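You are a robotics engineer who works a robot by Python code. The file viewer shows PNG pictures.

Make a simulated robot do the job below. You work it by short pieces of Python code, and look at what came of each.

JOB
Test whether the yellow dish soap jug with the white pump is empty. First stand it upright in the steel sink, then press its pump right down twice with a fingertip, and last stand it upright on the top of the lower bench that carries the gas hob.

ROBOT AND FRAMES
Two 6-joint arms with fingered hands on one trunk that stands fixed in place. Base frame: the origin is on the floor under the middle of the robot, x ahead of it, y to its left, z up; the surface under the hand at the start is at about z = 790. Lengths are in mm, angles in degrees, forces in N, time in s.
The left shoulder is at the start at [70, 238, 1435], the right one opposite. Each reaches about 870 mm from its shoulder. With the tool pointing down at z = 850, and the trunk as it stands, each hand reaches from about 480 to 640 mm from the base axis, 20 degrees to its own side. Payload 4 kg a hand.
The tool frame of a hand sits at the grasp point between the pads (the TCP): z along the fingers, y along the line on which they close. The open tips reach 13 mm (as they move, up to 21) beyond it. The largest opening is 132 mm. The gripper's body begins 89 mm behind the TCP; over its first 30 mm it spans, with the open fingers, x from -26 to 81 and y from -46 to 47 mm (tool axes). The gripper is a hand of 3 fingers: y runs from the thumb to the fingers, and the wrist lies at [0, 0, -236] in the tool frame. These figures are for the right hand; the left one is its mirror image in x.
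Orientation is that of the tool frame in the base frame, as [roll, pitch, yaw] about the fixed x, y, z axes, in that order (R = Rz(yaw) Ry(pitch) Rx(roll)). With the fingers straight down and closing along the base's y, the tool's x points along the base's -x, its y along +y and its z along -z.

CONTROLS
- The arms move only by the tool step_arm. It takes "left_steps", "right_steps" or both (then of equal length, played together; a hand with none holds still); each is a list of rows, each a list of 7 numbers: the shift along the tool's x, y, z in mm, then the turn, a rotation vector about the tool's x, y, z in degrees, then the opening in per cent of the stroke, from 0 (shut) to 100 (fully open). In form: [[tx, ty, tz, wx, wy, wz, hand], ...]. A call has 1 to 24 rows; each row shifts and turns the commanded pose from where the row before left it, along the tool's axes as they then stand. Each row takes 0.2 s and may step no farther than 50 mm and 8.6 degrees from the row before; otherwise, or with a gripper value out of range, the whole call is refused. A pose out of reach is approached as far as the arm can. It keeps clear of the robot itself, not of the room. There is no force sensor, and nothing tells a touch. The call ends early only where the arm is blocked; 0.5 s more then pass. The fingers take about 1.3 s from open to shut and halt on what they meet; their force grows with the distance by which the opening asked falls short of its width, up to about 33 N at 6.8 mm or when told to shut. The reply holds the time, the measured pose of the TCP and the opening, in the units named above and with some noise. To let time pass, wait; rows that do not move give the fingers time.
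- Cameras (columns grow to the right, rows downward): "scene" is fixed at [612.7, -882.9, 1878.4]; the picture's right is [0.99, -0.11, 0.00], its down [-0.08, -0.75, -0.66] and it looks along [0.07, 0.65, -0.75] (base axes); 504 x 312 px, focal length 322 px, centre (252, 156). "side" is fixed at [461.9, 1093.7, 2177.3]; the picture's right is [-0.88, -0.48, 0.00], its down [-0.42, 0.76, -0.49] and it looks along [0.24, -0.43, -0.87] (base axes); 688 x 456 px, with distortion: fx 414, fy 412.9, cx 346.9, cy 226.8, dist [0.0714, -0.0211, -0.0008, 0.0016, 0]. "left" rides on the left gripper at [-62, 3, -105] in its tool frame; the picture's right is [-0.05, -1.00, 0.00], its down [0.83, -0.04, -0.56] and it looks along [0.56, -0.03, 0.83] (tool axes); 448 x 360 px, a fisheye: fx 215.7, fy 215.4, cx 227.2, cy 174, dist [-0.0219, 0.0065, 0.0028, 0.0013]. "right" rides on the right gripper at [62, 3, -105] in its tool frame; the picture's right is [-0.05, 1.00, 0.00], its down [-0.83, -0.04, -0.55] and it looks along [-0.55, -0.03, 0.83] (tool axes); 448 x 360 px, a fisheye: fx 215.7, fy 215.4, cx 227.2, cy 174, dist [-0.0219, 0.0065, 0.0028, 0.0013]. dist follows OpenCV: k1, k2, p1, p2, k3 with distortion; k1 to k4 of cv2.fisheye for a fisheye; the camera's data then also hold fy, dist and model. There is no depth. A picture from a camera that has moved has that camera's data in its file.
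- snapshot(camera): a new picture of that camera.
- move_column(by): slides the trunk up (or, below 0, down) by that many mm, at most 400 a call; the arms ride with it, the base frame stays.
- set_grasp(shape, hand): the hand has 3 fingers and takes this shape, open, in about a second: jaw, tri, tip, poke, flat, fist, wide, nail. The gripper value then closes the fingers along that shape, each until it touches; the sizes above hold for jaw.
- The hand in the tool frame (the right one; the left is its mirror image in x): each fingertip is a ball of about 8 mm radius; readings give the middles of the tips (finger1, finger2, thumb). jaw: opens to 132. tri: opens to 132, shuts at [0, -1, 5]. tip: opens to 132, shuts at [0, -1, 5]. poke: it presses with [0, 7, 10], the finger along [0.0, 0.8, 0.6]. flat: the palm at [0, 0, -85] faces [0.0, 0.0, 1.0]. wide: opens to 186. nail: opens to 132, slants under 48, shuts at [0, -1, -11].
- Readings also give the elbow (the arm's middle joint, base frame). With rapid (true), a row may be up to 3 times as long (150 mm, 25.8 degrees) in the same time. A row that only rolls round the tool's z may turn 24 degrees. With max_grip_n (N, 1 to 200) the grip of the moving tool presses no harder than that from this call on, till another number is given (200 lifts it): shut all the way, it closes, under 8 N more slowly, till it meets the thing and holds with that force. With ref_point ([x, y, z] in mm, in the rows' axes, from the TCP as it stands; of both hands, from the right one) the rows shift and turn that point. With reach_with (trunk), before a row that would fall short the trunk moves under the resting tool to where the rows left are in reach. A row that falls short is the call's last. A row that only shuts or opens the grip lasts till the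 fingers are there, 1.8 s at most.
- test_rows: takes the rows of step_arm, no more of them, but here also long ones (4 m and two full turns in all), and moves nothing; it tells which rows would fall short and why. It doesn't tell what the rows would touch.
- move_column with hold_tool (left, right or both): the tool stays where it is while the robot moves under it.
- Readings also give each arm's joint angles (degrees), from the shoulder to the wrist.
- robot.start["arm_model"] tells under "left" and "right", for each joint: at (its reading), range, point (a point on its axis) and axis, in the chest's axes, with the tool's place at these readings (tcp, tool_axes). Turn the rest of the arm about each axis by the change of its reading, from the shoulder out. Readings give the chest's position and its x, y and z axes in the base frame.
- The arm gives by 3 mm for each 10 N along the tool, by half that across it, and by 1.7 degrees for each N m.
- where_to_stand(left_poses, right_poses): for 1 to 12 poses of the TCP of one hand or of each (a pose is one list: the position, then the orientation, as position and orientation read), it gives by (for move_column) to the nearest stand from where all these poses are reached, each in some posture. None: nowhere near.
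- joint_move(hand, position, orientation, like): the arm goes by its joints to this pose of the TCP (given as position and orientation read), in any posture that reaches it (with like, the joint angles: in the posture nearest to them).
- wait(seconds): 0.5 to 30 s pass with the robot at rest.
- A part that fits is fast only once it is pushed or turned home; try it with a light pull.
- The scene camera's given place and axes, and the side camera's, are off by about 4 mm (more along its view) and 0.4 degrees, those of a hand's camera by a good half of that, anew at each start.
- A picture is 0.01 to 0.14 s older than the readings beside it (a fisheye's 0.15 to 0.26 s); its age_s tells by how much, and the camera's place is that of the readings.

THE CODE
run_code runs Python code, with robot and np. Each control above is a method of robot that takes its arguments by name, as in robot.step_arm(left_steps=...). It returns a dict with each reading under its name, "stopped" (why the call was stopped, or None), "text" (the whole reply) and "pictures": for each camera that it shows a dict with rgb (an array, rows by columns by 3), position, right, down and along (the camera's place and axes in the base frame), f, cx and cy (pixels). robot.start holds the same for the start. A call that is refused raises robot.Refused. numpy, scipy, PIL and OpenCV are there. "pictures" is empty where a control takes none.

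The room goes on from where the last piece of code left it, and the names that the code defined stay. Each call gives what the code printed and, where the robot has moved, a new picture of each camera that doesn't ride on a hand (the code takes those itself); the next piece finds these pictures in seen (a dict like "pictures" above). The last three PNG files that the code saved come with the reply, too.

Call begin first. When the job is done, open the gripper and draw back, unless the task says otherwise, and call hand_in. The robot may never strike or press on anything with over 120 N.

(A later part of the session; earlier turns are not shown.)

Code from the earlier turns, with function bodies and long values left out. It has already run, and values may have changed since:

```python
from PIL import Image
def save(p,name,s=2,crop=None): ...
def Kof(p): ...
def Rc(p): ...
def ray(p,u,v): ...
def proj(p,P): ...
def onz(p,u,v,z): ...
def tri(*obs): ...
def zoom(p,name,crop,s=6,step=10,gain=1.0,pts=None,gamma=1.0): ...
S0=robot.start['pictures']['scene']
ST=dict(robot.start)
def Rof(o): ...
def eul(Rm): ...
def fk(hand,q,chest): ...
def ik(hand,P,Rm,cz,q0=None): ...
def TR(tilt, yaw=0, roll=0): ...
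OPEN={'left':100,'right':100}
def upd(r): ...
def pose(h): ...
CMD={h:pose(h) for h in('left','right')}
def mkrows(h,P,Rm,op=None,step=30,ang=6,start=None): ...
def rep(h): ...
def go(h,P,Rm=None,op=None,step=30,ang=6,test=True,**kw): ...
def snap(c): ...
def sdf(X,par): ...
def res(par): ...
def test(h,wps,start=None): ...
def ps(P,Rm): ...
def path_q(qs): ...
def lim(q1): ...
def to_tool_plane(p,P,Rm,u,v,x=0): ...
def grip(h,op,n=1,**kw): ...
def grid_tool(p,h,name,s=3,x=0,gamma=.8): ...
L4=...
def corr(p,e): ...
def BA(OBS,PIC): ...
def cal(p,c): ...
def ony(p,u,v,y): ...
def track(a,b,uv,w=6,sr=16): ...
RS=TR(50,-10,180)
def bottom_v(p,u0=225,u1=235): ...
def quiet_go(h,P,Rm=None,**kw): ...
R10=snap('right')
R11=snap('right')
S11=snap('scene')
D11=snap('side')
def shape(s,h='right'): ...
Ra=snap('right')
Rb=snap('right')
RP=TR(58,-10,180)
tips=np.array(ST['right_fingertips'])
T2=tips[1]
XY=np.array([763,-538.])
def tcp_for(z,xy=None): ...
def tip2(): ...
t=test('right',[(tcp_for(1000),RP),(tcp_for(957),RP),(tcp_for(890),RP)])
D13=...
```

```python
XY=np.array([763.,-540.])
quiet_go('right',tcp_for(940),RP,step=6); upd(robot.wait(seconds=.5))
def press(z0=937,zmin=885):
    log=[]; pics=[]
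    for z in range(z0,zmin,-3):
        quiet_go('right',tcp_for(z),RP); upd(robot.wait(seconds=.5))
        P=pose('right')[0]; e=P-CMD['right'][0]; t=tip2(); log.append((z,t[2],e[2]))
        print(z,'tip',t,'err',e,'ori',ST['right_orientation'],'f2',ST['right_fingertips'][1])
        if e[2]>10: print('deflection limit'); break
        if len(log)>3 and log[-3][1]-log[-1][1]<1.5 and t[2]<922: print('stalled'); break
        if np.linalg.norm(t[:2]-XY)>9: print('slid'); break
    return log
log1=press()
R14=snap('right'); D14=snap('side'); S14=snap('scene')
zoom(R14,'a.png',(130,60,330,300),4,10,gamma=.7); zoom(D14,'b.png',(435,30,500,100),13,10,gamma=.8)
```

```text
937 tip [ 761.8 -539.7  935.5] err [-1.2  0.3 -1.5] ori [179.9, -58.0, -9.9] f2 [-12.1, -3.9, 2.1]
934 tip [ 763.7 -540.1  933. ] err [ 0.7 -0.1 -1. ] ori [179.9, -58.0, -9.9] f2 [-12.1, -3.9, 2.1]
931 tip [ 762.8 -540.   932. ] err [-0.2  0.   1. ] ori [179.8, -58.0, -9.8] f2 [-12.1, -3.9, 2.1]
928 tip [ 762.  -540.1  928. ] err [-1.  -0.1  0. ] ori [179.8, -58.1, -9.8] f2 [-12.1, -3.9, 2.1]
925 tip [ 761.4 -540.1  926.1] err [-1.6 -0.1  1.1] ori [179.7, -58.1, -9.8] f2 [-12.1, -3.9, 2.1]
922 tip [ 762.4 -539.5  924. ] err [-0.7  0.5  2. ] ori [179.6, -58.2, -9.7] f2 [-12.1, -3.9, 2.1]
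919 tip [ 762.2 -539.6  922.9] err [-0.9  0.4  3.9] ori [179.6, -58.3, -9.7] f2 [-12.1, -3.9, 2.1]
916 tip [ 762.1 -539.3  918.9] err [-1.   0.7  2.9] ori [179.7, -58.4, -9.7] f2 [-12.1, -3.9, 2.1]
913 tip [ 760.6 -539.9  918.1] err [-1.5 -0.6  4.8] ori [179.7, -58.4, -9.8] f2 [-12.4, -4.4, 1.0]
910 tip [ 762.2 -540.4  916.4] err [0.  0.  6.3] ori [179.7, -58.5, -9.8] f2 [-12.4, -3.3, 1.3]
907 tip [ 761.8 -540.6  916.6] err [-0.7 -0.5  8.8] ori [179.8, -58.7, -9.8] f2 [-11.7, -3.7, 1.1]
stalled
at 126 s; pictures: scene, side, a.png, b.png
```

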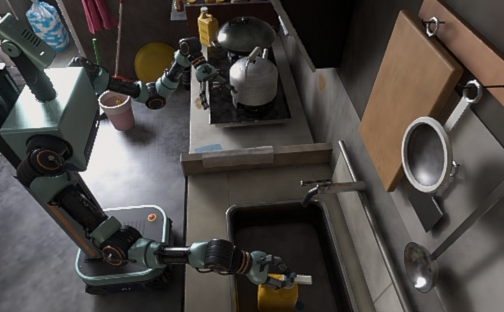

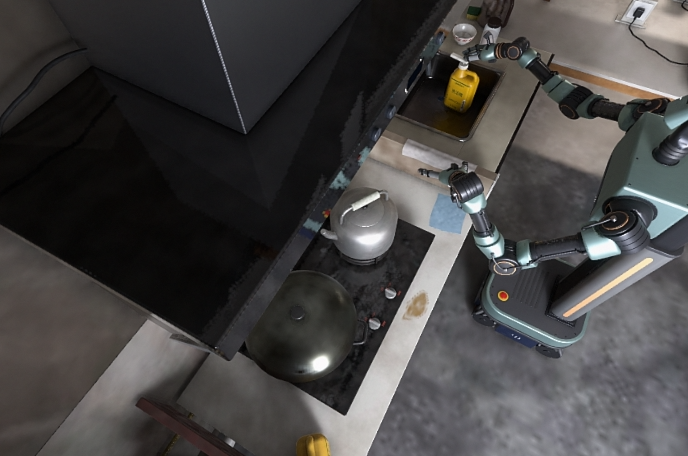

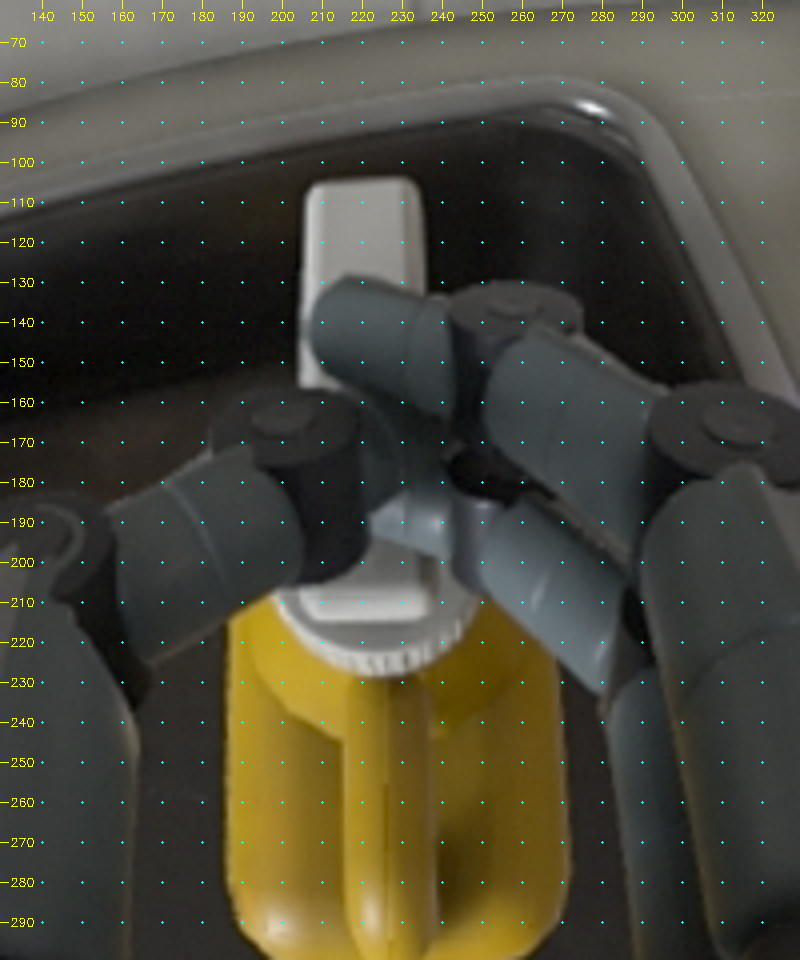

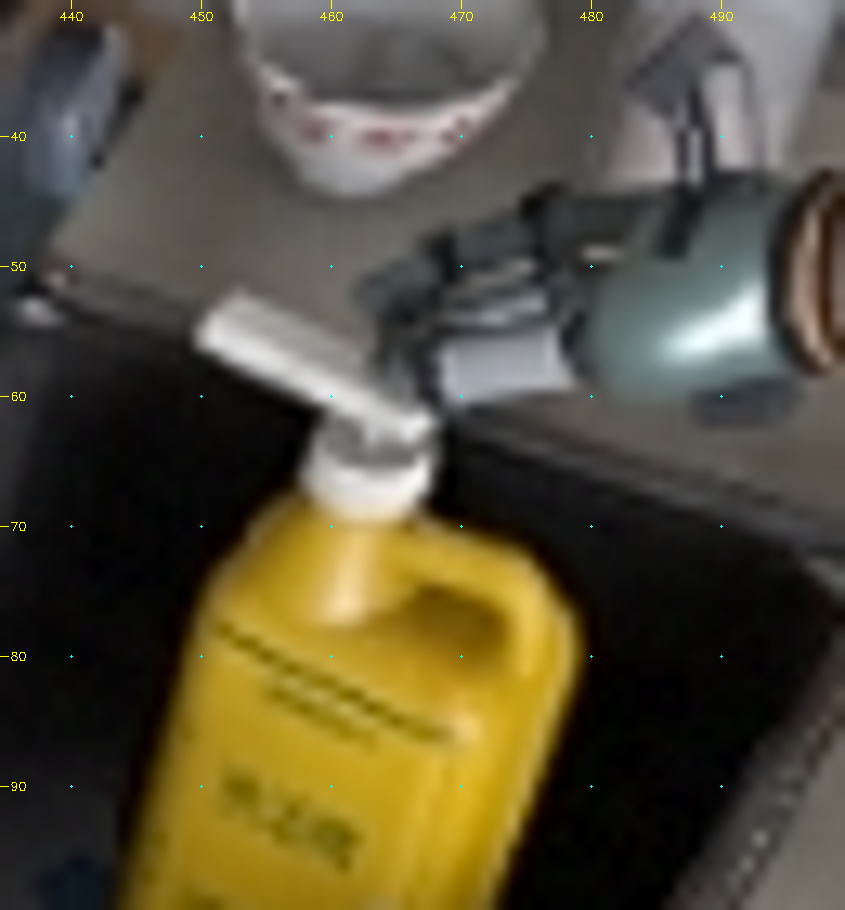

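```python
quiet_go('right',tcp_for(903),RP); upd(robot.wait(seconds=.6)); print('tip',tip2(),'err',pose('right')[0]-CMD['right'][0],ST['right_fingertips'])
R15=snap('right'); D15=snap('side')
print('nozzle',track(R14,R15,(220,106),10),'cap',track(R14,R15,(225,226),8),'handle',track(R14,R15,(226,290),10))
print('side head',track(D13,D14,(453,52),4,6),track(D14,D15,(452,55),4,4))
go('right',tcp_for(950),RP,step=8); upd(robot.wait(seconds=1.5))
D16=snap('side'); S16=snap('scene'); R16=snap('right')
print('side head after',track(D13,D16,(453,52),4,6),'jug',track(D13,D16,(458,93),8,6))
ims=[np.array(Image.fromarray((np.clip(p['rgb']/255,0,1)**.7*255).astype(np.uint8)).crop((425,35,490,115)).resize((520,640),Image.BICUBIC)) for p in (D13,D15,D16)]
Image.fromarray(np.hstack(ims)).save('a.png'); zoom(S16,'b.png',(240,245,350,312),10,10,gamma=.6)
```

```text
tip [ 761.8 -539.7  915.9] err [-0.7  0.4 12.1] [[11.9, -2.6, 1.9], [-11.7, -3.7, 1.1], [1.0, 1.5, -1.2]]
nozzle (array([219.5, 106.5]), 1.0) cap (array([224.5, 226.8]), 0.98) handle (array([225.2, 291. ]), 0.99)
side head (array([452.2,  55. ]), 0.98) (array([452.,  55.]), 1.0)
right t 128.9 pos [ 766.6 -544.5  960.7] ori [179.8, -57.9, -9.9] open 0.0 err [-0.3  0.1 -0.7] [-0.1  0.1 -0.1] q [45.4, 34.5, 0.0, 65.3, 30.9, -56.0, 84.4] chest 1148.4
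side head after (array([453.,  52.]), 1.0) jug (array([458.,  93.]), 1.0)
at 130 s; pictures: scene, side, a.png, b.png
```

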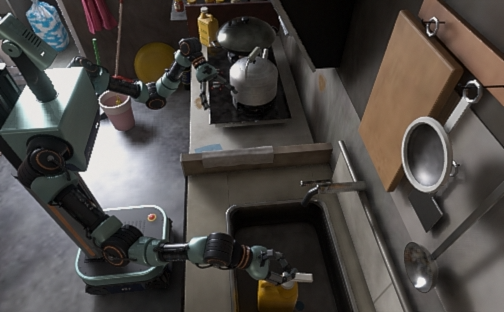

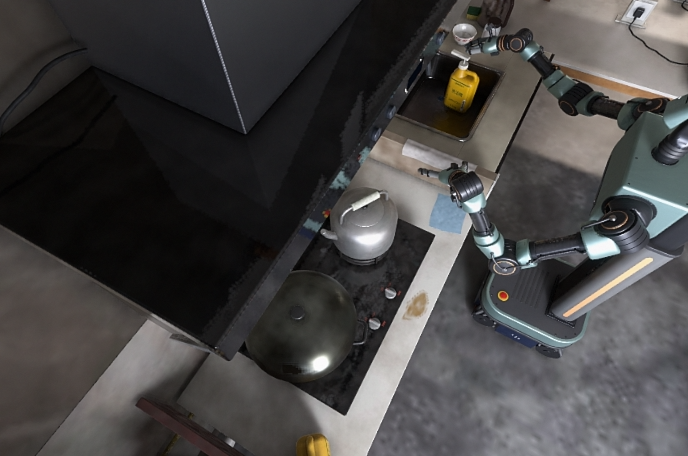

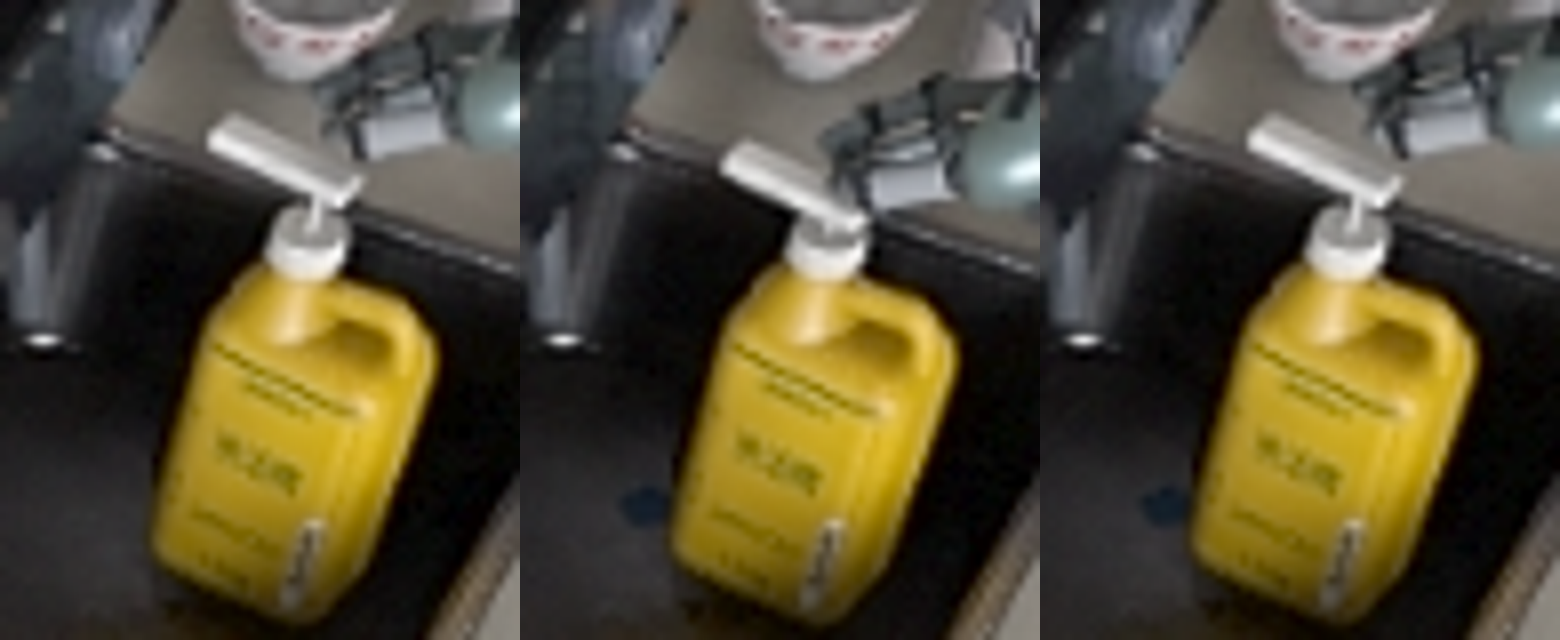

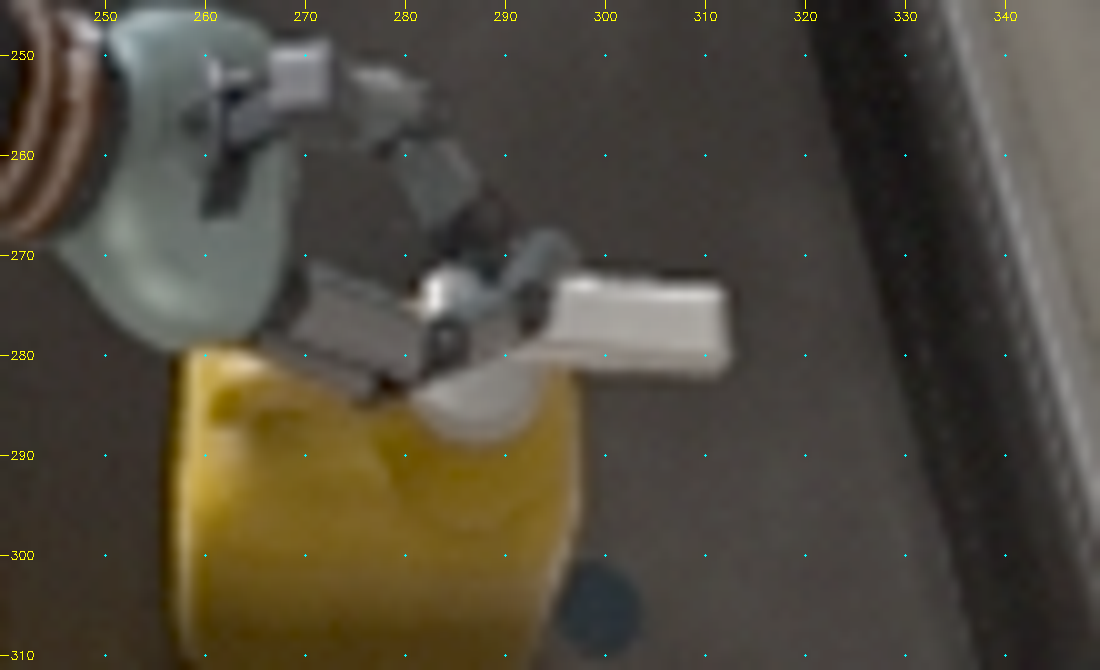

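```python
quiet_go('right',tcp_for(938),RP,step=6); upd(robot.wait(seconds=.5)); print('tip',tip2(),ST['right_fingertips'])
quiet_go('right',tcp_for(904),RP,step=3); upd(robot.wait(seconds=.8)); print('tip',tip2(),'err',pose('right')[0]-CMD['right'][0],ST['right_fingertips'])
D17=snap('side'); print('side head vs first bottom',track(D15,D17,(452,55),4,4))
go('right',tcp_for(950),RP,step=8); go('right',tcp_for(1000)+[-70,12,0],RP,step=20); upd(robot.wait(seconds=1))
D18=snap('side'); S18=snap('scene')
print('side head after',track(D13,D18,(453,52),4,6),'jug',track(D13,D18,(458,93),8,6))
ims=[np.array(Image.fromarray((np.clip(p['rgb']/255,0,1)**.7*255).astype(np.uint8)).crop((425,35,490,115)).resize((520,640),Image.BICUBIC)) for p in (D16,D17,D18)]
Image.fromarray(np.hstack(ims)).save('a.png'); zoom(S18,'b.png',(240,245,350,312),10,10,gamma=.6)
```

```text
tip [ 761.  -537.8  938.9] [[11.9, -2.6, 1.9], [-11.7, -3.7, 1.1], [1.0, 1.5, -1.2]]
tip [ 761.3 -539.9  914.6] err [-1.2  0.2  9.8] [[11.9, -2.6, 1.9], [-11.7, -3.7, 1.1], [1.0, 1.5, -1.2]]
side head vs first bottom (array([452.,  55.]), 1.0)
right t 136.6 pos [ 766.2 -544.3  958.8] ori [179.7, -57.9, -9.8] open 0.0 err [-0.7  0.3 -2.6] [-0.1  0.1 -0.1] q [45.4, 34.5, 0.0, 65.3, 30.9, -56.0, 84.4] chest 1146.9
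right t 138.1 pos [ 695.7 -533.4 1011.1] ori [179.9, -57.9, -9.8] open 0.0 err [-1.2 -0.8 -0.3] [-0.   0.1  0.1] q [34.6, 46.0, 0.0, 88.1, 37.2, -65.6, 97.6] chest 1146.9
side head after (array([453.,  52.]), 1.0) jug (array([458.,  93.]), 0.99)
at 139 s; pictures: scene, side, a.png, b.png
```

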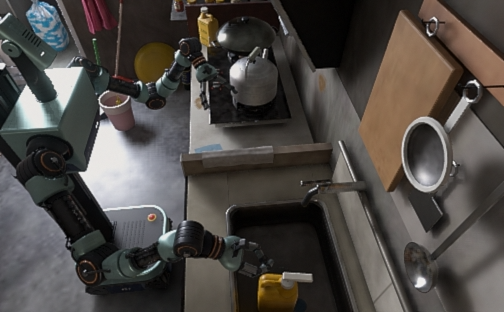

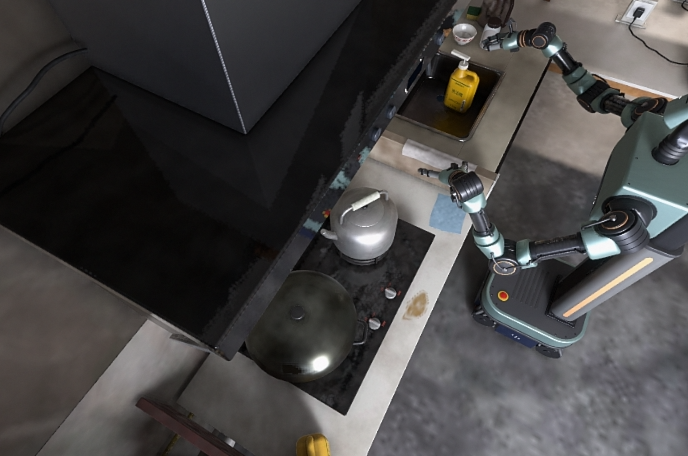

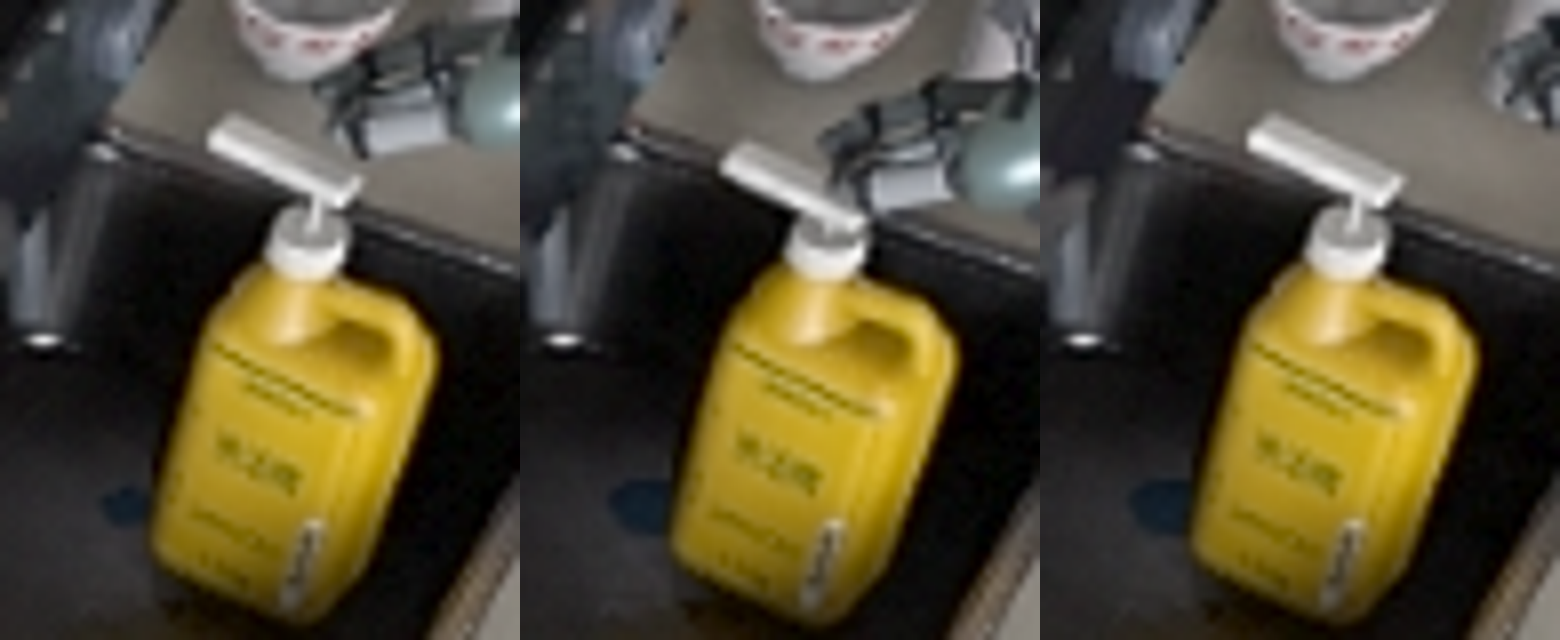

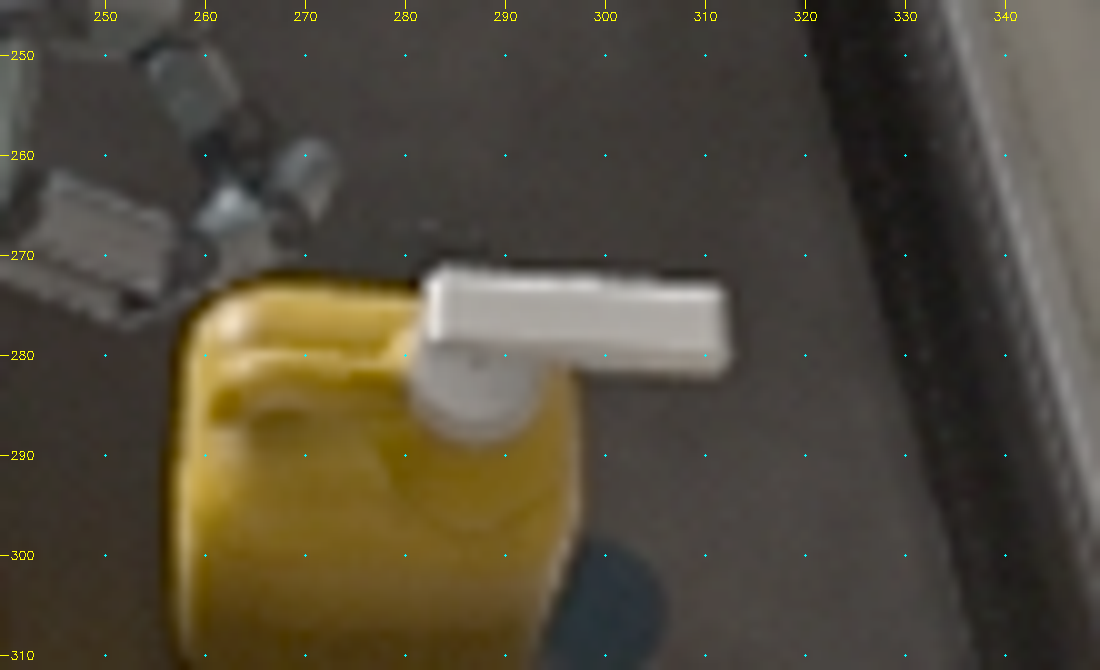

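```python
PL2=np.array([480,330,1030.]); RL2=TR(58,-35,180)
q,e,pts=ik('left',PL2,RL2,1147,ST['left_joint angles']); print(q,e,pts[3],pts[5])
t=test('left',[(PL2,RL2)])
if 'every row' in t: go('left',PL2,RL2,step=20)
go('right',(660,-521,1000),RS,step=20,ang=4)
grip('right',100); upd(robot.wait(seconds=.5)); print(ST['right_fingertips'])
PG2=np.array([725.2,-532.4,815.])
go('right',PG2-80*RS[:,2]+[0,0,25],RS,step=15)
go('right',PG2-15*RS[:,2],RS,step=10); upd(robot.wait(seconds=.5))
R19=snap('right'); grid_tool(R19,'right','a.png',2.5)
```

```text
[  8.7  90.    0.  121.6 100.9 -50.7 -96.3] 56.919228450473696 [  99.9  559.1 1152.4] [ 380.9  419.5 1196.2]
2 rows: left hand would fall short: row 2 (row 2: the arm can't take that pose from this posture; short by 71.0 mm and 7.0 degrees; the last pose is in reach with the trunk moved by -250.0 mm; with reach_with the robot looks for a place from which the rows are in reach)
left fingertips at the last pose, as now bent (base frame): [[434.0, 271.0, 1019.0], [444.0, 264.0, 1039.0], [524.0, 390.0, 1030.0]]
right t 140.0 pos [ 658.2 -521.4  999.1] ori [179.6, -50.0, -9.8] open 0.0 err [-1.8 -0.4 -0.9] [-0.3  0.  -0.1] q [32.5, 49.3, 0.0, 93.5, 40.5, -75.6, 101.1] chest 1146.9
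right opening 130.6 [[12.1, 73.2, 5.6], [-11.6, 74.3, 5.3], [-0.5, -75.4, 4.6]]
[[12.1, 73.2, 5.6], [-11.6, 74.3, 5.3], [-0.5, -75.4, 4.6]]
right t 143.8 pos [ 663.1 -522.8  891.1] ori [179.7, -50.0, -9.8] open 131.0 err [-1.7 -1.  -0.3] [-0.2  0.  -0. ] q [21.6, 45.5, 0.0, 89.3, 37.0, -61.6, 99.9] chest 1146.9
right t 146.0 pos [ 714.4 -529.8  823.5] ori [179.8, -49.9, -9.7] open 131.0 err [ 0.5  0.6 -1.1] [-0.1  0.1  0.1] q [30.1, 34.5, 0.0, 69.2, 32.0, -52.4, 87.5] chest 1146.9
at 147 s; pictures: scene, side, a.png
```

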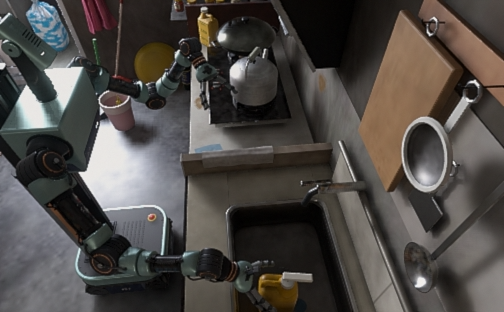

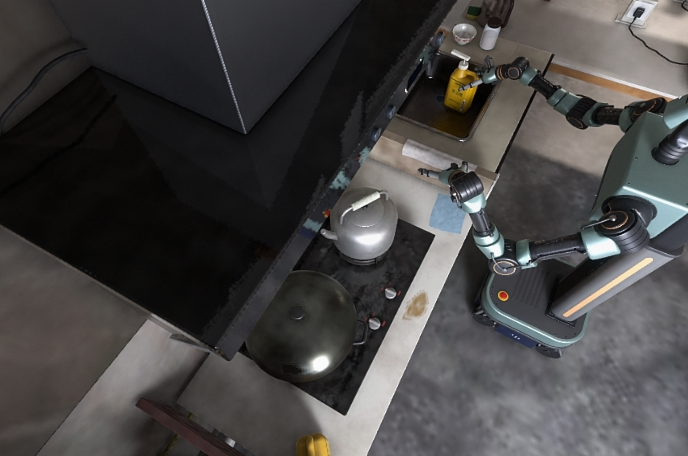

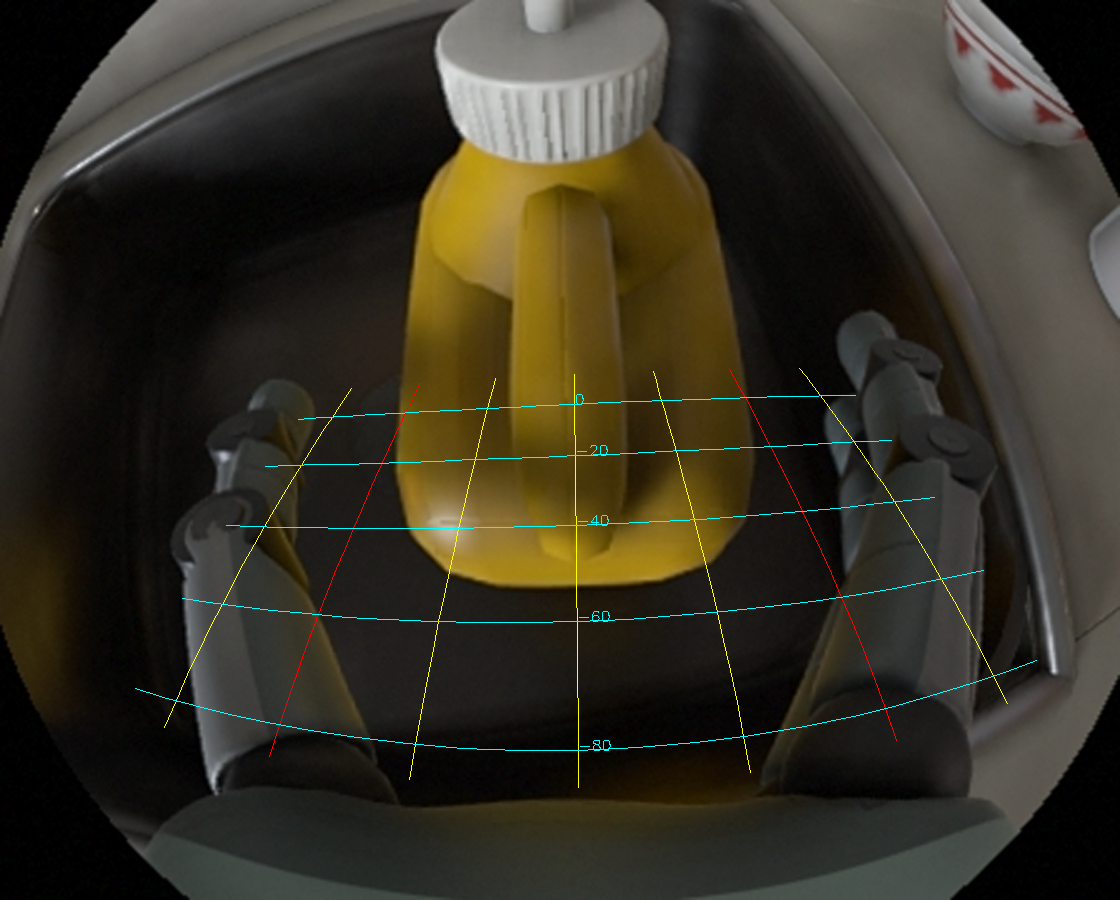

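```python
for P,Rm in [((520,330,1010),TR(58,-35,180)),((520,300,1010),TR(58,-45,180)),((500,290,1000),TR(55,-50,180)),((530,320,1010),TR(55,-45,180)),((510,280,990),TR(55,-40,180)),((490,260,1000),TR(55,-45,180))]:
    q,e,pts=ik('left',np.array(P,float),Rm,1147,ST['left_joint angles']); print(P,q,round(e,1),pts[3],pts[5]); test('left',[(P,Rm)])
```

```text
(520, 330, 1010) [   0.6   90.     0.   118.4  102.   -38.5 -103.3] 30.4 [ 100.2  559.1 1148.1] [ 392.   435.5 1152. ]
2 rows: left hand would fall short: row 2 (row 2: the arm can't take that pose from this posture; short by 41.0 mm and 5.0 degrees; the last pose is in reach with the trunk moved by -200.0 mm; with reach_with the robot looks for a place from which the rows are in reach)
left fingertips at the last pose, as now bent (base frame): [[474.0, 271.0, 999.0], [485.0, 264.0, 1019.0], [564.0, 390.0, 1010.0]]
(520, 300, 1010) [  -1.5   90.     0.   117.6  116.2  -37.  -121.8] 12.1 [ 100.2  559.1 1147.1] [ 393.6  439.4 1140.5]
2 rows: left hand would fall short: row 2 (row 2: the arm can't take that pose from this posture; short by 18.0 mm and 1.0 degrees; the last pose is in reach with the trunk moved by 100.0 mm; with reach_with the robot looks for a place from which the rows are in reach)
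left fingertips at the last pose, as now bent (base frame): [[464.0, 250.0, 999.0], [473.0, 241.0, 1019.0], [574.0, 351.0, 1010.0]]
(500, 290, 1000) [  -1.4   90.     0.   118.4  118.2  -41.7 -125.8] 12.6 [ 100.2  559.1 1147.1] [ 392.   435.6 1140.9]
2 rows: left hand would fall short: row 2 (row 2: the arm can't take that pose from this posture; short by 19.0 mm and 1.0 degrees; the last pose is in reach with the trunk moved by -150.0 mm; with reach_with the robot looks for a place from which the rows are in reach)
left fingertips at the last pose, as now bent (base frame): [[440.0, 245.0, 989.0], [449.0, 235.0, 1009.0], [558.0, 336.0, 1000.0]]
(530, 320, 1010) [  -0.2   90.     0.   114.4  116.9  -40.9 -123.4] 5.3 [ 100.2  559.1 1147.7] [ 400.   456.2 1148. ]
2 rows: left hand would fall short: row 2 (row 2: the arm can't take that pose from this posture; short by 11.0 mm and 1.0 degrees; the last pose is in reach with the trunk moved by -100.0 mm; with reach_with the robot looks for a place from which the rows are in reach)
left fingertips at the last pose, as now bent (base frame): [[474.0, 270.0, 999.0], [484.0, 260.0, 1019.0], [584.0, 371.0, 1010.0]]
(510, 280, 990) [ -3.5  90.    0.  125.7  95.1 -34.2 -98.3] 10.4 [ 100.2  559.1 1146. ] [ 373.4  399.3 1130.4]
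1 rows: left hand would fall short: row 1 (row 1: the arm can't take that pose from this posture; short by 15.0 mm and 1.0 degrees; the last pose is in reach with the trunk moved by 100.0 mm; with reach_with the robot looks for a place from which the rows are in reach)
left fingertips at the last pose, as now bent (base frame): [[459.0, 226.0, 979.0], [469.0, 217.0, 999.0], [559.0, 336.0, 990.0]]
(490, 260, 1000) [  -1.3   90.     0.   127.6  100.5  -37.1 -103.4] 13.4 [ 100.2  559.1 1147.2] [ 368.2  390.1 1142.3]
1 rows: left hand would fall short: row 1 (row 1: the arm can't take that pose from this posture; short by 18.0 mm and 1.0 degrees; the last pose is in reach with the trunk moved by -150.0 mm; with reach_with the robot looks for a place from which the rows are in reach)
left fingertips at the last pose, as now bent (base frame): [[434.0, 210.0, 989.0], [444.0, 200.0, 1009.0], [544.0, 311.0, 1000.0]]
at 147 s; pictures: scene, side
```

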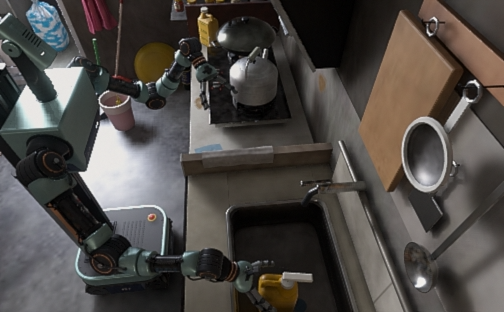

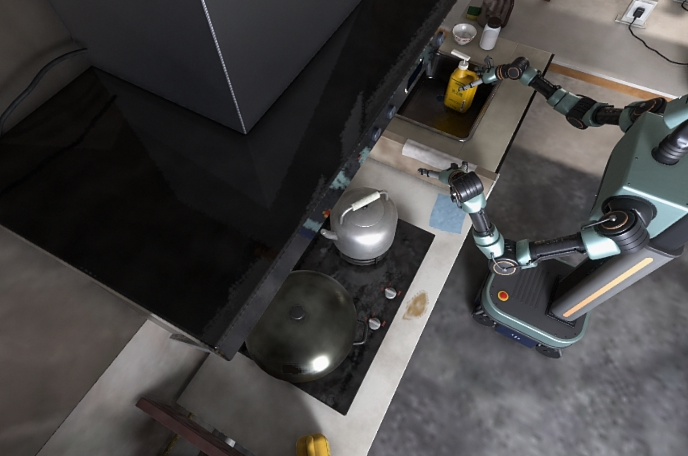

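```python
PL2=np.array([525,235,1015.]); RL2=TR(55,-28,180)
q,e,pts=ik('left',PL2,RL2,1147,ST['left_joint angles']); print(q,e,pts[3],pts[5])
t=test('left',[(PL2,RL2)])
if 'every row' in t: go('left',PL2,RL2,step=12,ang=4)
go('right',PG2,RS,step=6); upd(robot.wait(seconds=.5)); rep('right')
grip('right',75); grip('right',66); grip('right',0); upd(robot.wait(seconds=.6)); rep('right'); P_GR2=pose('right')[0]
R20=snap('right')
if 74<ST['right_opening']<83:
    go('right',PG2+[0,0,25],RS,step=5); upd(robot.wait(seconds=1.5)); rep('right')
R21=snap('right'); print(bottom_v(R20),bottom_v(R21),track(R20,R21,(222,30),12))
Image.fromarray(np.hstack([R20['rgb'],R21['rgb']])).resize((1568,630),Image.BICUBIC).save('a.png')
```

```text
[ 16.3  48.3   0.  135.4  57.2 -77.3 -77.2] 3.7254372076447294e-13 [159.5 478.  951.8] [ 354.   326.  1150.5]
2 rows: every row is in reach
left fingertips at the last pose, as now bent (base frame): [[486.0, 172.0, 1004.0], [498.0, 165.0, 1024.0], [561.0, 300.0, 1015.0]]
left t 148.8 pos [ 523.2  236.5 1017.2] ori [-179.7, -55.1, -28.0] open 131.9 err [-1.8  1.5  2.2] [ 0.1 -0.2  0.2] q [15.9, 50.9, 0.0, 136.2, 58.1, -75.6, -75.6] chest 1148.3
right t 149.6 pos [ 724.6 -532.3  813.6] ori [179.9, -49.8, -9.8] open 131.0 err [-0.6  0.1 -1.4] [-0.   0.2  0.1] q [32.9, 32.8, 0.0, 63.8, 31.6, -50.2, 84.6] chest 1148.1
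right t 150.1 pos [ 724.2 -532.3  813.7] ori [179.8, -49.9, -9.7] open 131.0 err [-1.   0.1 -1.3] [-0.1  0.1  0.1] q [32.8, 32.8, 0.0, 64.0, 31.6, -50.2, 84.7] chest 1148.1
right opening 95.8 [[11.9, 52.3, 5.7], [-12.0, 52.4, 5.7], [-0.1, -54.7, 4.5]]
right opening 87.5 [[11.9, 52.7, 4.4], [-11.8, 51.8, 4.4], [-0.3, -54.6, 4.2]]
right opening 77.9 [[12.3, 47.9, 4.5], [-12.1, 47.9, 5.4], [0.1, -48.0, 4.4]]
right t 154.6 pos [ 724.3 -532.4  813.4] ori [179.7, -50.0, -9.7] open 77.7 err [-0.9  0.  -1.6] [-0.2  0.   0.1] q [32.8, 32.7, 0.0, 64.0, 31.3, -50.2, 84.9] chest 1148.1
right t 156.7 pos [ 726.8 -530.5  838.9] ori [179.9, -49.5, -9.7] open 77.8 err [ 1.6  1.9 -1.1] [0.  0.5 0.2] q [33.7, 33.8, 0.0, 67.3, 31.2, -54.5, 86.5] chest 1148.5
right t 158.2 pos [ 726.9 -530.6  838.7] ori [179.9, -49.5, -9.7] open 77.8 err [ 1.7  1.8 -1.3] [0.  0.5 0.2] q [33.7, 33.8, 0.0, 67.3, 31.2, -54.5, 86.5] chest 1148.5
255.9 255.9 (array([221.8,  27.8]), 0.96)
at 158 s; pictures: scene, side, a.png
```

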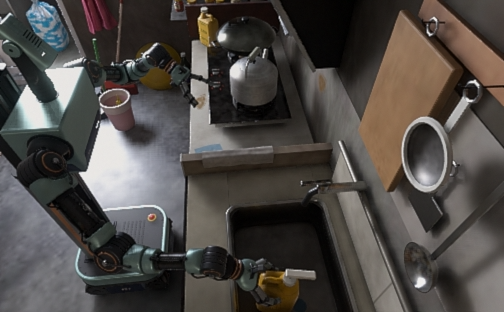

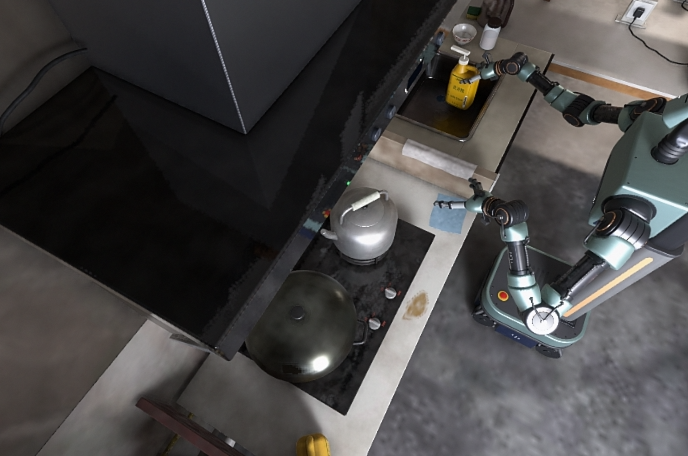

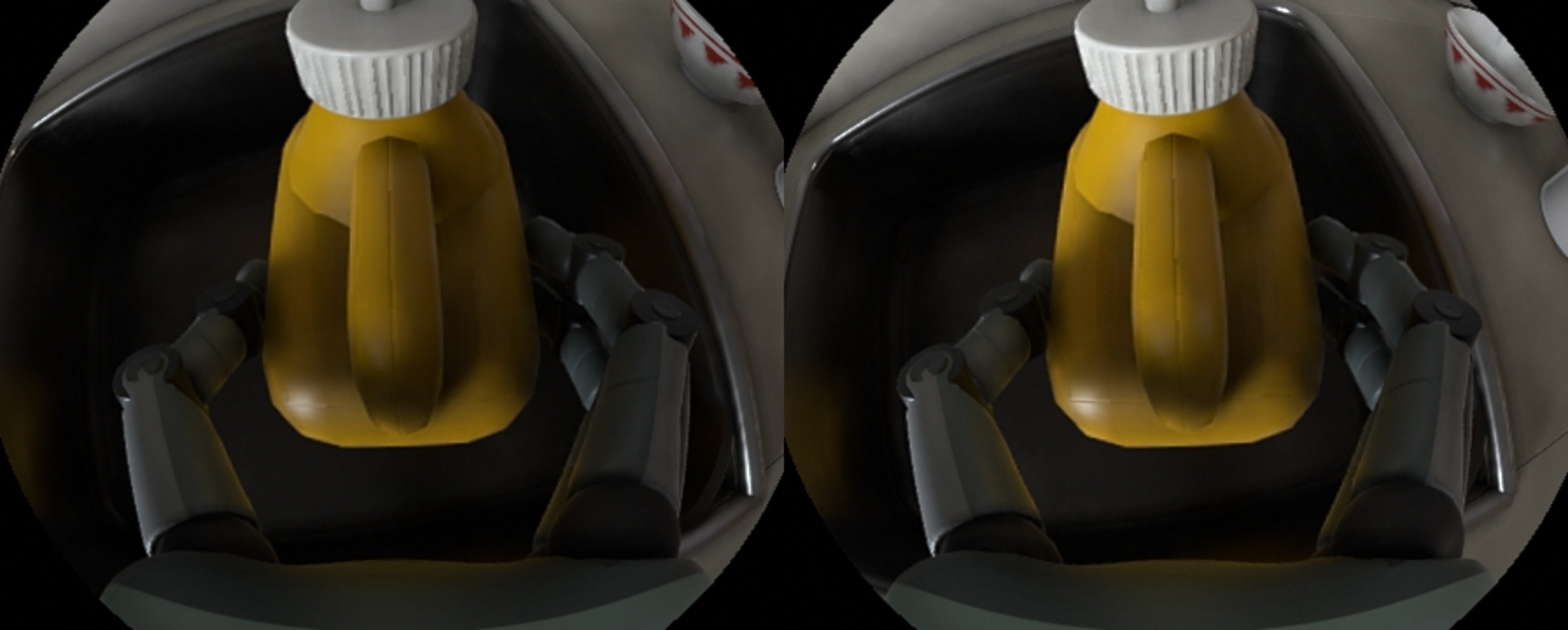

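```python
wp=[((727,-531,1015),RS),((660,-470,1018),RS),((650,-320,1018),TR(50,-5,180)),((670,-200,1018),TR(50,8,180))]
t=test('right',wp)
if 'every row' in t:
    for w in wp: go('right',*w,step=14,ang=3)
R22=snap('right'); L22=snap('left'); print(bottom_v(R22),track(R20,R22,(222,30),12))
print('tray end',tri((cal(S0,'S'),314,70),(cal(L4,'L'),378,247)),tri((cal(S0,'S'),338,67),(cal(L4,'L'),385,283)))
zoom(L22,'a.png',(0,0,448,360),3,20,gamma=.7)
```

```text
6 rows: every row is in reach
right fingertips at the last pose, as now bent (base frame): [[687.0, -246.0, 1022.0], [671.0, -248.0, 1005.0], [665.0, -152.0, 1014.0]]
right t 161.2 pos [ 727.1 -532.2 1014.7] ori [-179.9, -49.6, -10.0] open 77.8 err [ 0.1 -1.2 -0.3] [0.1 0.4 0.1] q [49.3, 37.1, 0.0, 74.6, 30.5, -76.5, 88.7] chest 1148.5
right t 163.0 pos [ 659.7 -469.3 1019.5] ori [179.9, -49.7, -10.0] open 77.8 err [-0.3  0.7  1.5] [-0.   0.3 -0.1] q [35.8, 42.7, 0.0, 100.1, 33.9, -84.8, 104.0] chest 1148.0
right t 166.5 pos [ 648.1 -321.2 1019.1] ori [180.0, -49.8, -4.7] open 77.8 err [-1.9 -1.2  1.1] [0.  0.2 0.3] q [36.3, 17.7, 0.0, 113.2, 13.7, -98.9, 99.4] chest 1148.4
right t 168.8 pos [ 668.4 -199.  1017.5] ori [179.8, -49.7, 8.2] open 77.9 err [-1.6  1.  -0.5] [-0.2  0.3  0. ] q [39.0, -3.2, 0.0, 109.5, 2.9, -98.7, 84.5] chest 1146.6
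254.9 (array([222.,  27.]), 0.89)
tray end (array([ 972.1,  167.8, 1145.6]), array([5.3, 5.3])) (array([1042.9,  160. , 1208.9]), array([47.6, 47.6]))
at 169 s; pictures: scene, side, a.png
```

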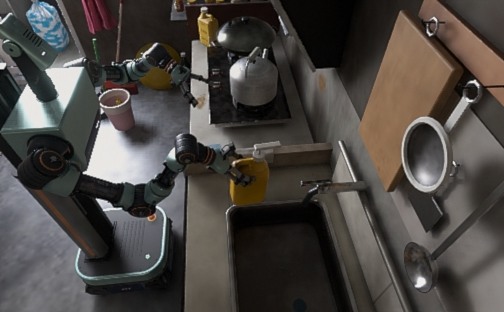

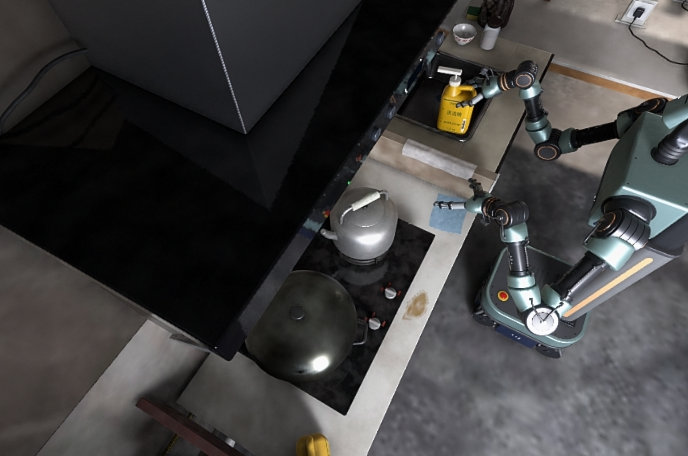

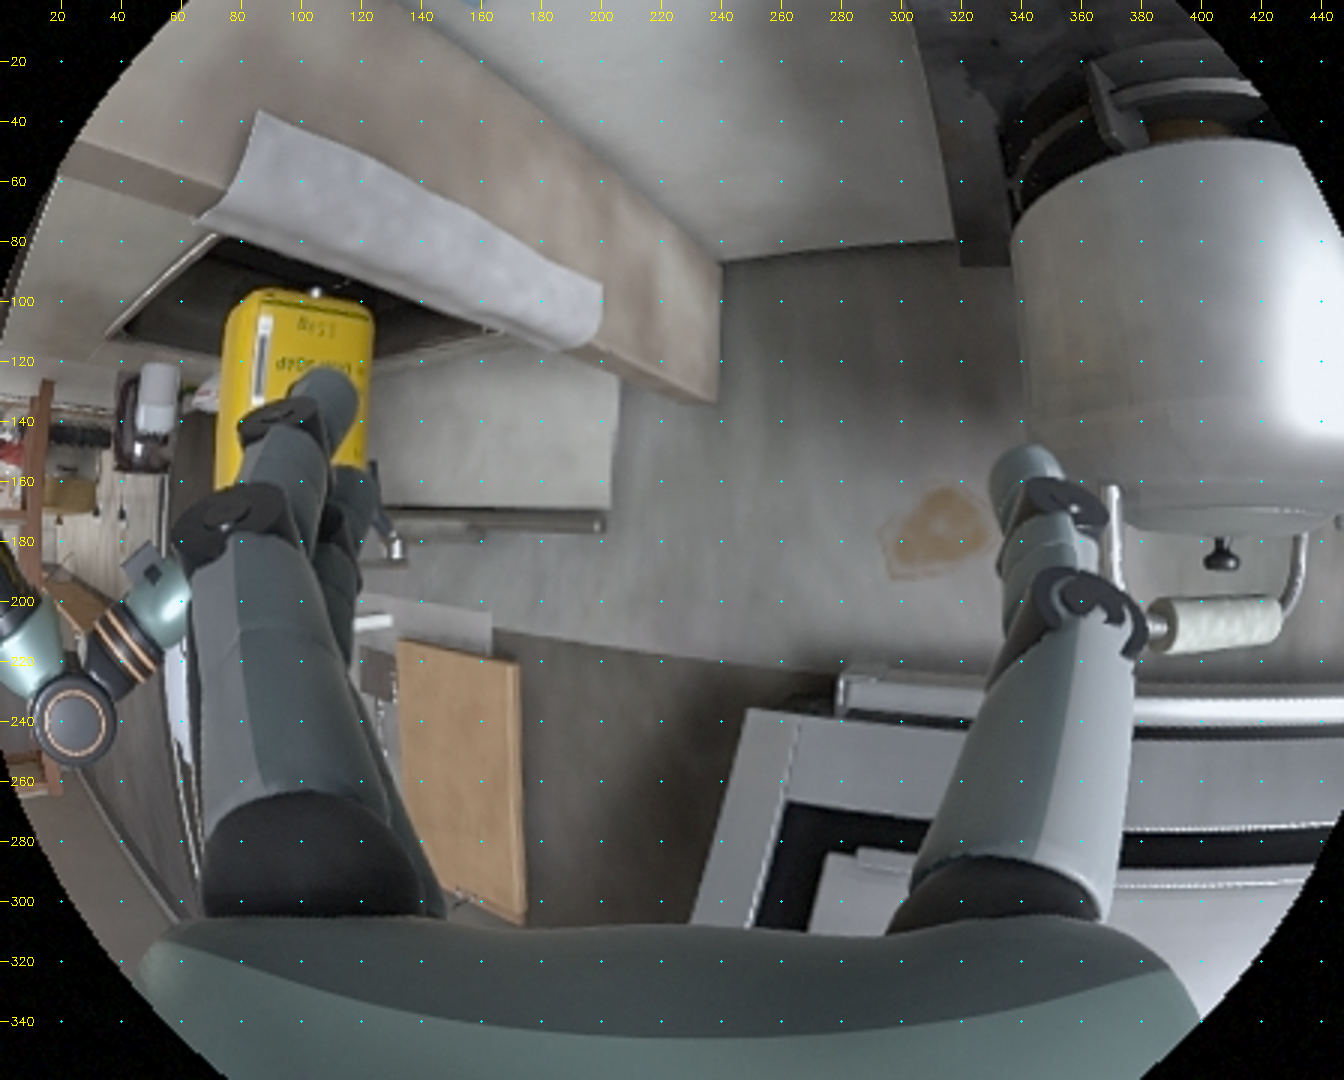

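```python
def column(by):
    r=upd(robot.move_column(by=by))
    for h in('left','right'): CMD[h]=(CMD[h][0]+[0,0,by],CMD[h][1])
    rep('right'); return r
for i in range(3): column(50 if i<2 else 45)
rep('left'); cz=ST['chest position'][2]
RB=TR(50,60,180); zB=cz-202
wp=[((745,-130,zB+20),TR(50,20,180)),((775,-30,zB),TR(50,36,180)),((768,60,zB),TR(50,50,180)),((748,130,zB),RB)]
for P,Rm in wp:
    q,e,pts=ik('right',np.array(P,float),Rm,cz,[60,-15,0,50,20,-60,60]); print(P,q,lim(q[0]).round(1),pts[5])
t=test('right',wp)
```

```text
right t 170.0 pos [ 669.  -198.7 1066.4] ori [179.8, -49.7, 8.2] open 77.9 err [-1.   1.3 -1.6] [-0.2  0.3  0. ] q [39.5, -3.2, 0.0, 109.4, 2.8, -99.2, 84.6] chest 1194.4
right t 171.2 pos [ 670.2 -199.6 1115.6] ori [179.8, -49.7, 8.2] open 77.9 err [ 0.2  0.4 -2.4] [-0.2  0.3  0. ] q [39.2, -3.2, 0.0, 109.5, 2.9, -98.9, 84.5] chest 1246.3
right t 172.4 pos [ 669.9 -199.  1159.9] ori [179.8, -49.6, 8.2] open 77.9 err [-0.1  1.  -3.1] [-0.2  0.4  0. ] q [39.3, -3.2, 0.0, 109.5, 2.8, -99.1, 84.5] chest 1289.6
left t 172.4 pos [ 525.7  235.8 1160.9] ori [180.0, -55.1, -27.9] open 131.9 err [0.7 0.8 0.9] [-0.  -0.1  0.1] q [16.5, 50.9, 0.0, 136.4, 58.4, -76.1, -75.3] chest 1289.6
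(745, -130, 1107.6) [ 43.7  -6.9   0.   85.6   8.4 -81.4  75. ] -16.6 [ 574.8 -191.9 1259.5]
(775, -30, 1087.6) [ 51.9 -12.    0.   64.7  15.6 -72.9  62. ] -18.5 [ 628.4 -136.4 1239.5]
(768, 60, 1087.6) [ 59.8 -16.7   0.   48.5  21.8 -69.3  51.2] -20.1 [ 651.5  -78.7 1239.5]
(748, 130, 1087.6) [ 66.8 -20.5   0.   34.2  26.7 -65.7  43.4] -21.3 [ 657.4  -26.9 1239.5]
4 rows: every row is in reach
right fingertips at the last pose, as now bent (base frame): [[794.0, 117.0, 1092.0], [786.0, 103.0, 1074.0], [706.0, 157.0, 1084.0]]
at 172 s; pictures: scene, side
```

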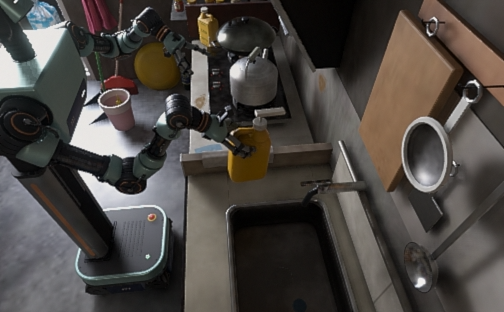

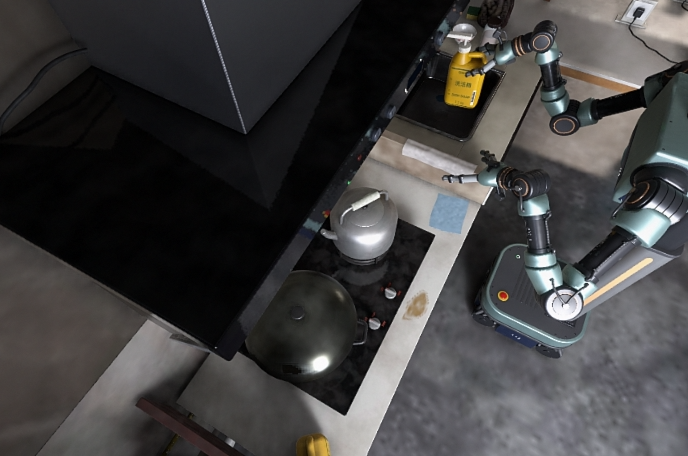

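```python
wp=[((745,-130,zB+35),TR(50,20,180)),((775,-30,zB+22),TR(50,36,180)),((768,60,zB+20),TR(50,50,180)),((748,132,zB+8),RB)]
t=test('right',wp)
if 'every row' in t:
    for w in wp: go('right',*w,step=14,ang=2.5)
upd(robot.wait(seconds=.5))
R23=snap('right'); L23=snap('left'); print(bottom_v(R23),track(R20,R23,(222,30),12))
zoom(L23,'a.png',(0,0,448,360),3,20,gamma=.8); zoom(R23,'b.png',(0,0,448,360),2.5,20,gamma=.8)
```

```text
4 rows: every row is in reach
right fingertips at the last pose, as now bent (base frame): [[794.0, 119.0, 1100.0], [785.0, 105.0, 1082.0], [706.0, 159.0, 1092.0]]
right t 175.1 pos [ 742.8 -130.6 1120.9] ori [-179.9, -50.1, 19.9] open 77.9 err [-2.2 -0.6 -1.7] [ 0.1 -0.1 -0. ] q [44.6, -7.1, 0.0, 87.9, 8.0, -84.2, 75.6] chest 1289.6
right t 177.2 pos [ 772.1  -30.  1108.2] ori [180.0, -49.6, 36.3] open 77.9 err [-2.9  0.  -1.4] [-0.2  0.3  0.3] q [53.1, -12.4, 0.0, 67.9, 15.0, -76.9, 63.2] chest 1290.4
right t 179.2 pos [ 767.    60.5 1104. ] ori [179.9, -49.9, 50.5] open 77.9 err [-1.   0.5 -3.6] [-0.1  0.   0.4] q [59.8, -17.3, 0.0, 52.7, 20.9, -72.9, 52.6] chest 1290.4
right t 181.7 pos [ 744.8  131.6 1095.1] ori [-179.9, -49.7, 60.1] open 77.9 err [-3.2 -0.4 -0.5] [-0.2  0.2  0.2] q [65.4, -21.3, 0.0, 39.2, 25.0, -68.9, 45.1] chest 1290.1
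232.6 (array([225.5,  14. ]), 0.72)
at 182 s; pictures: scene, side, a.png, b.png
```

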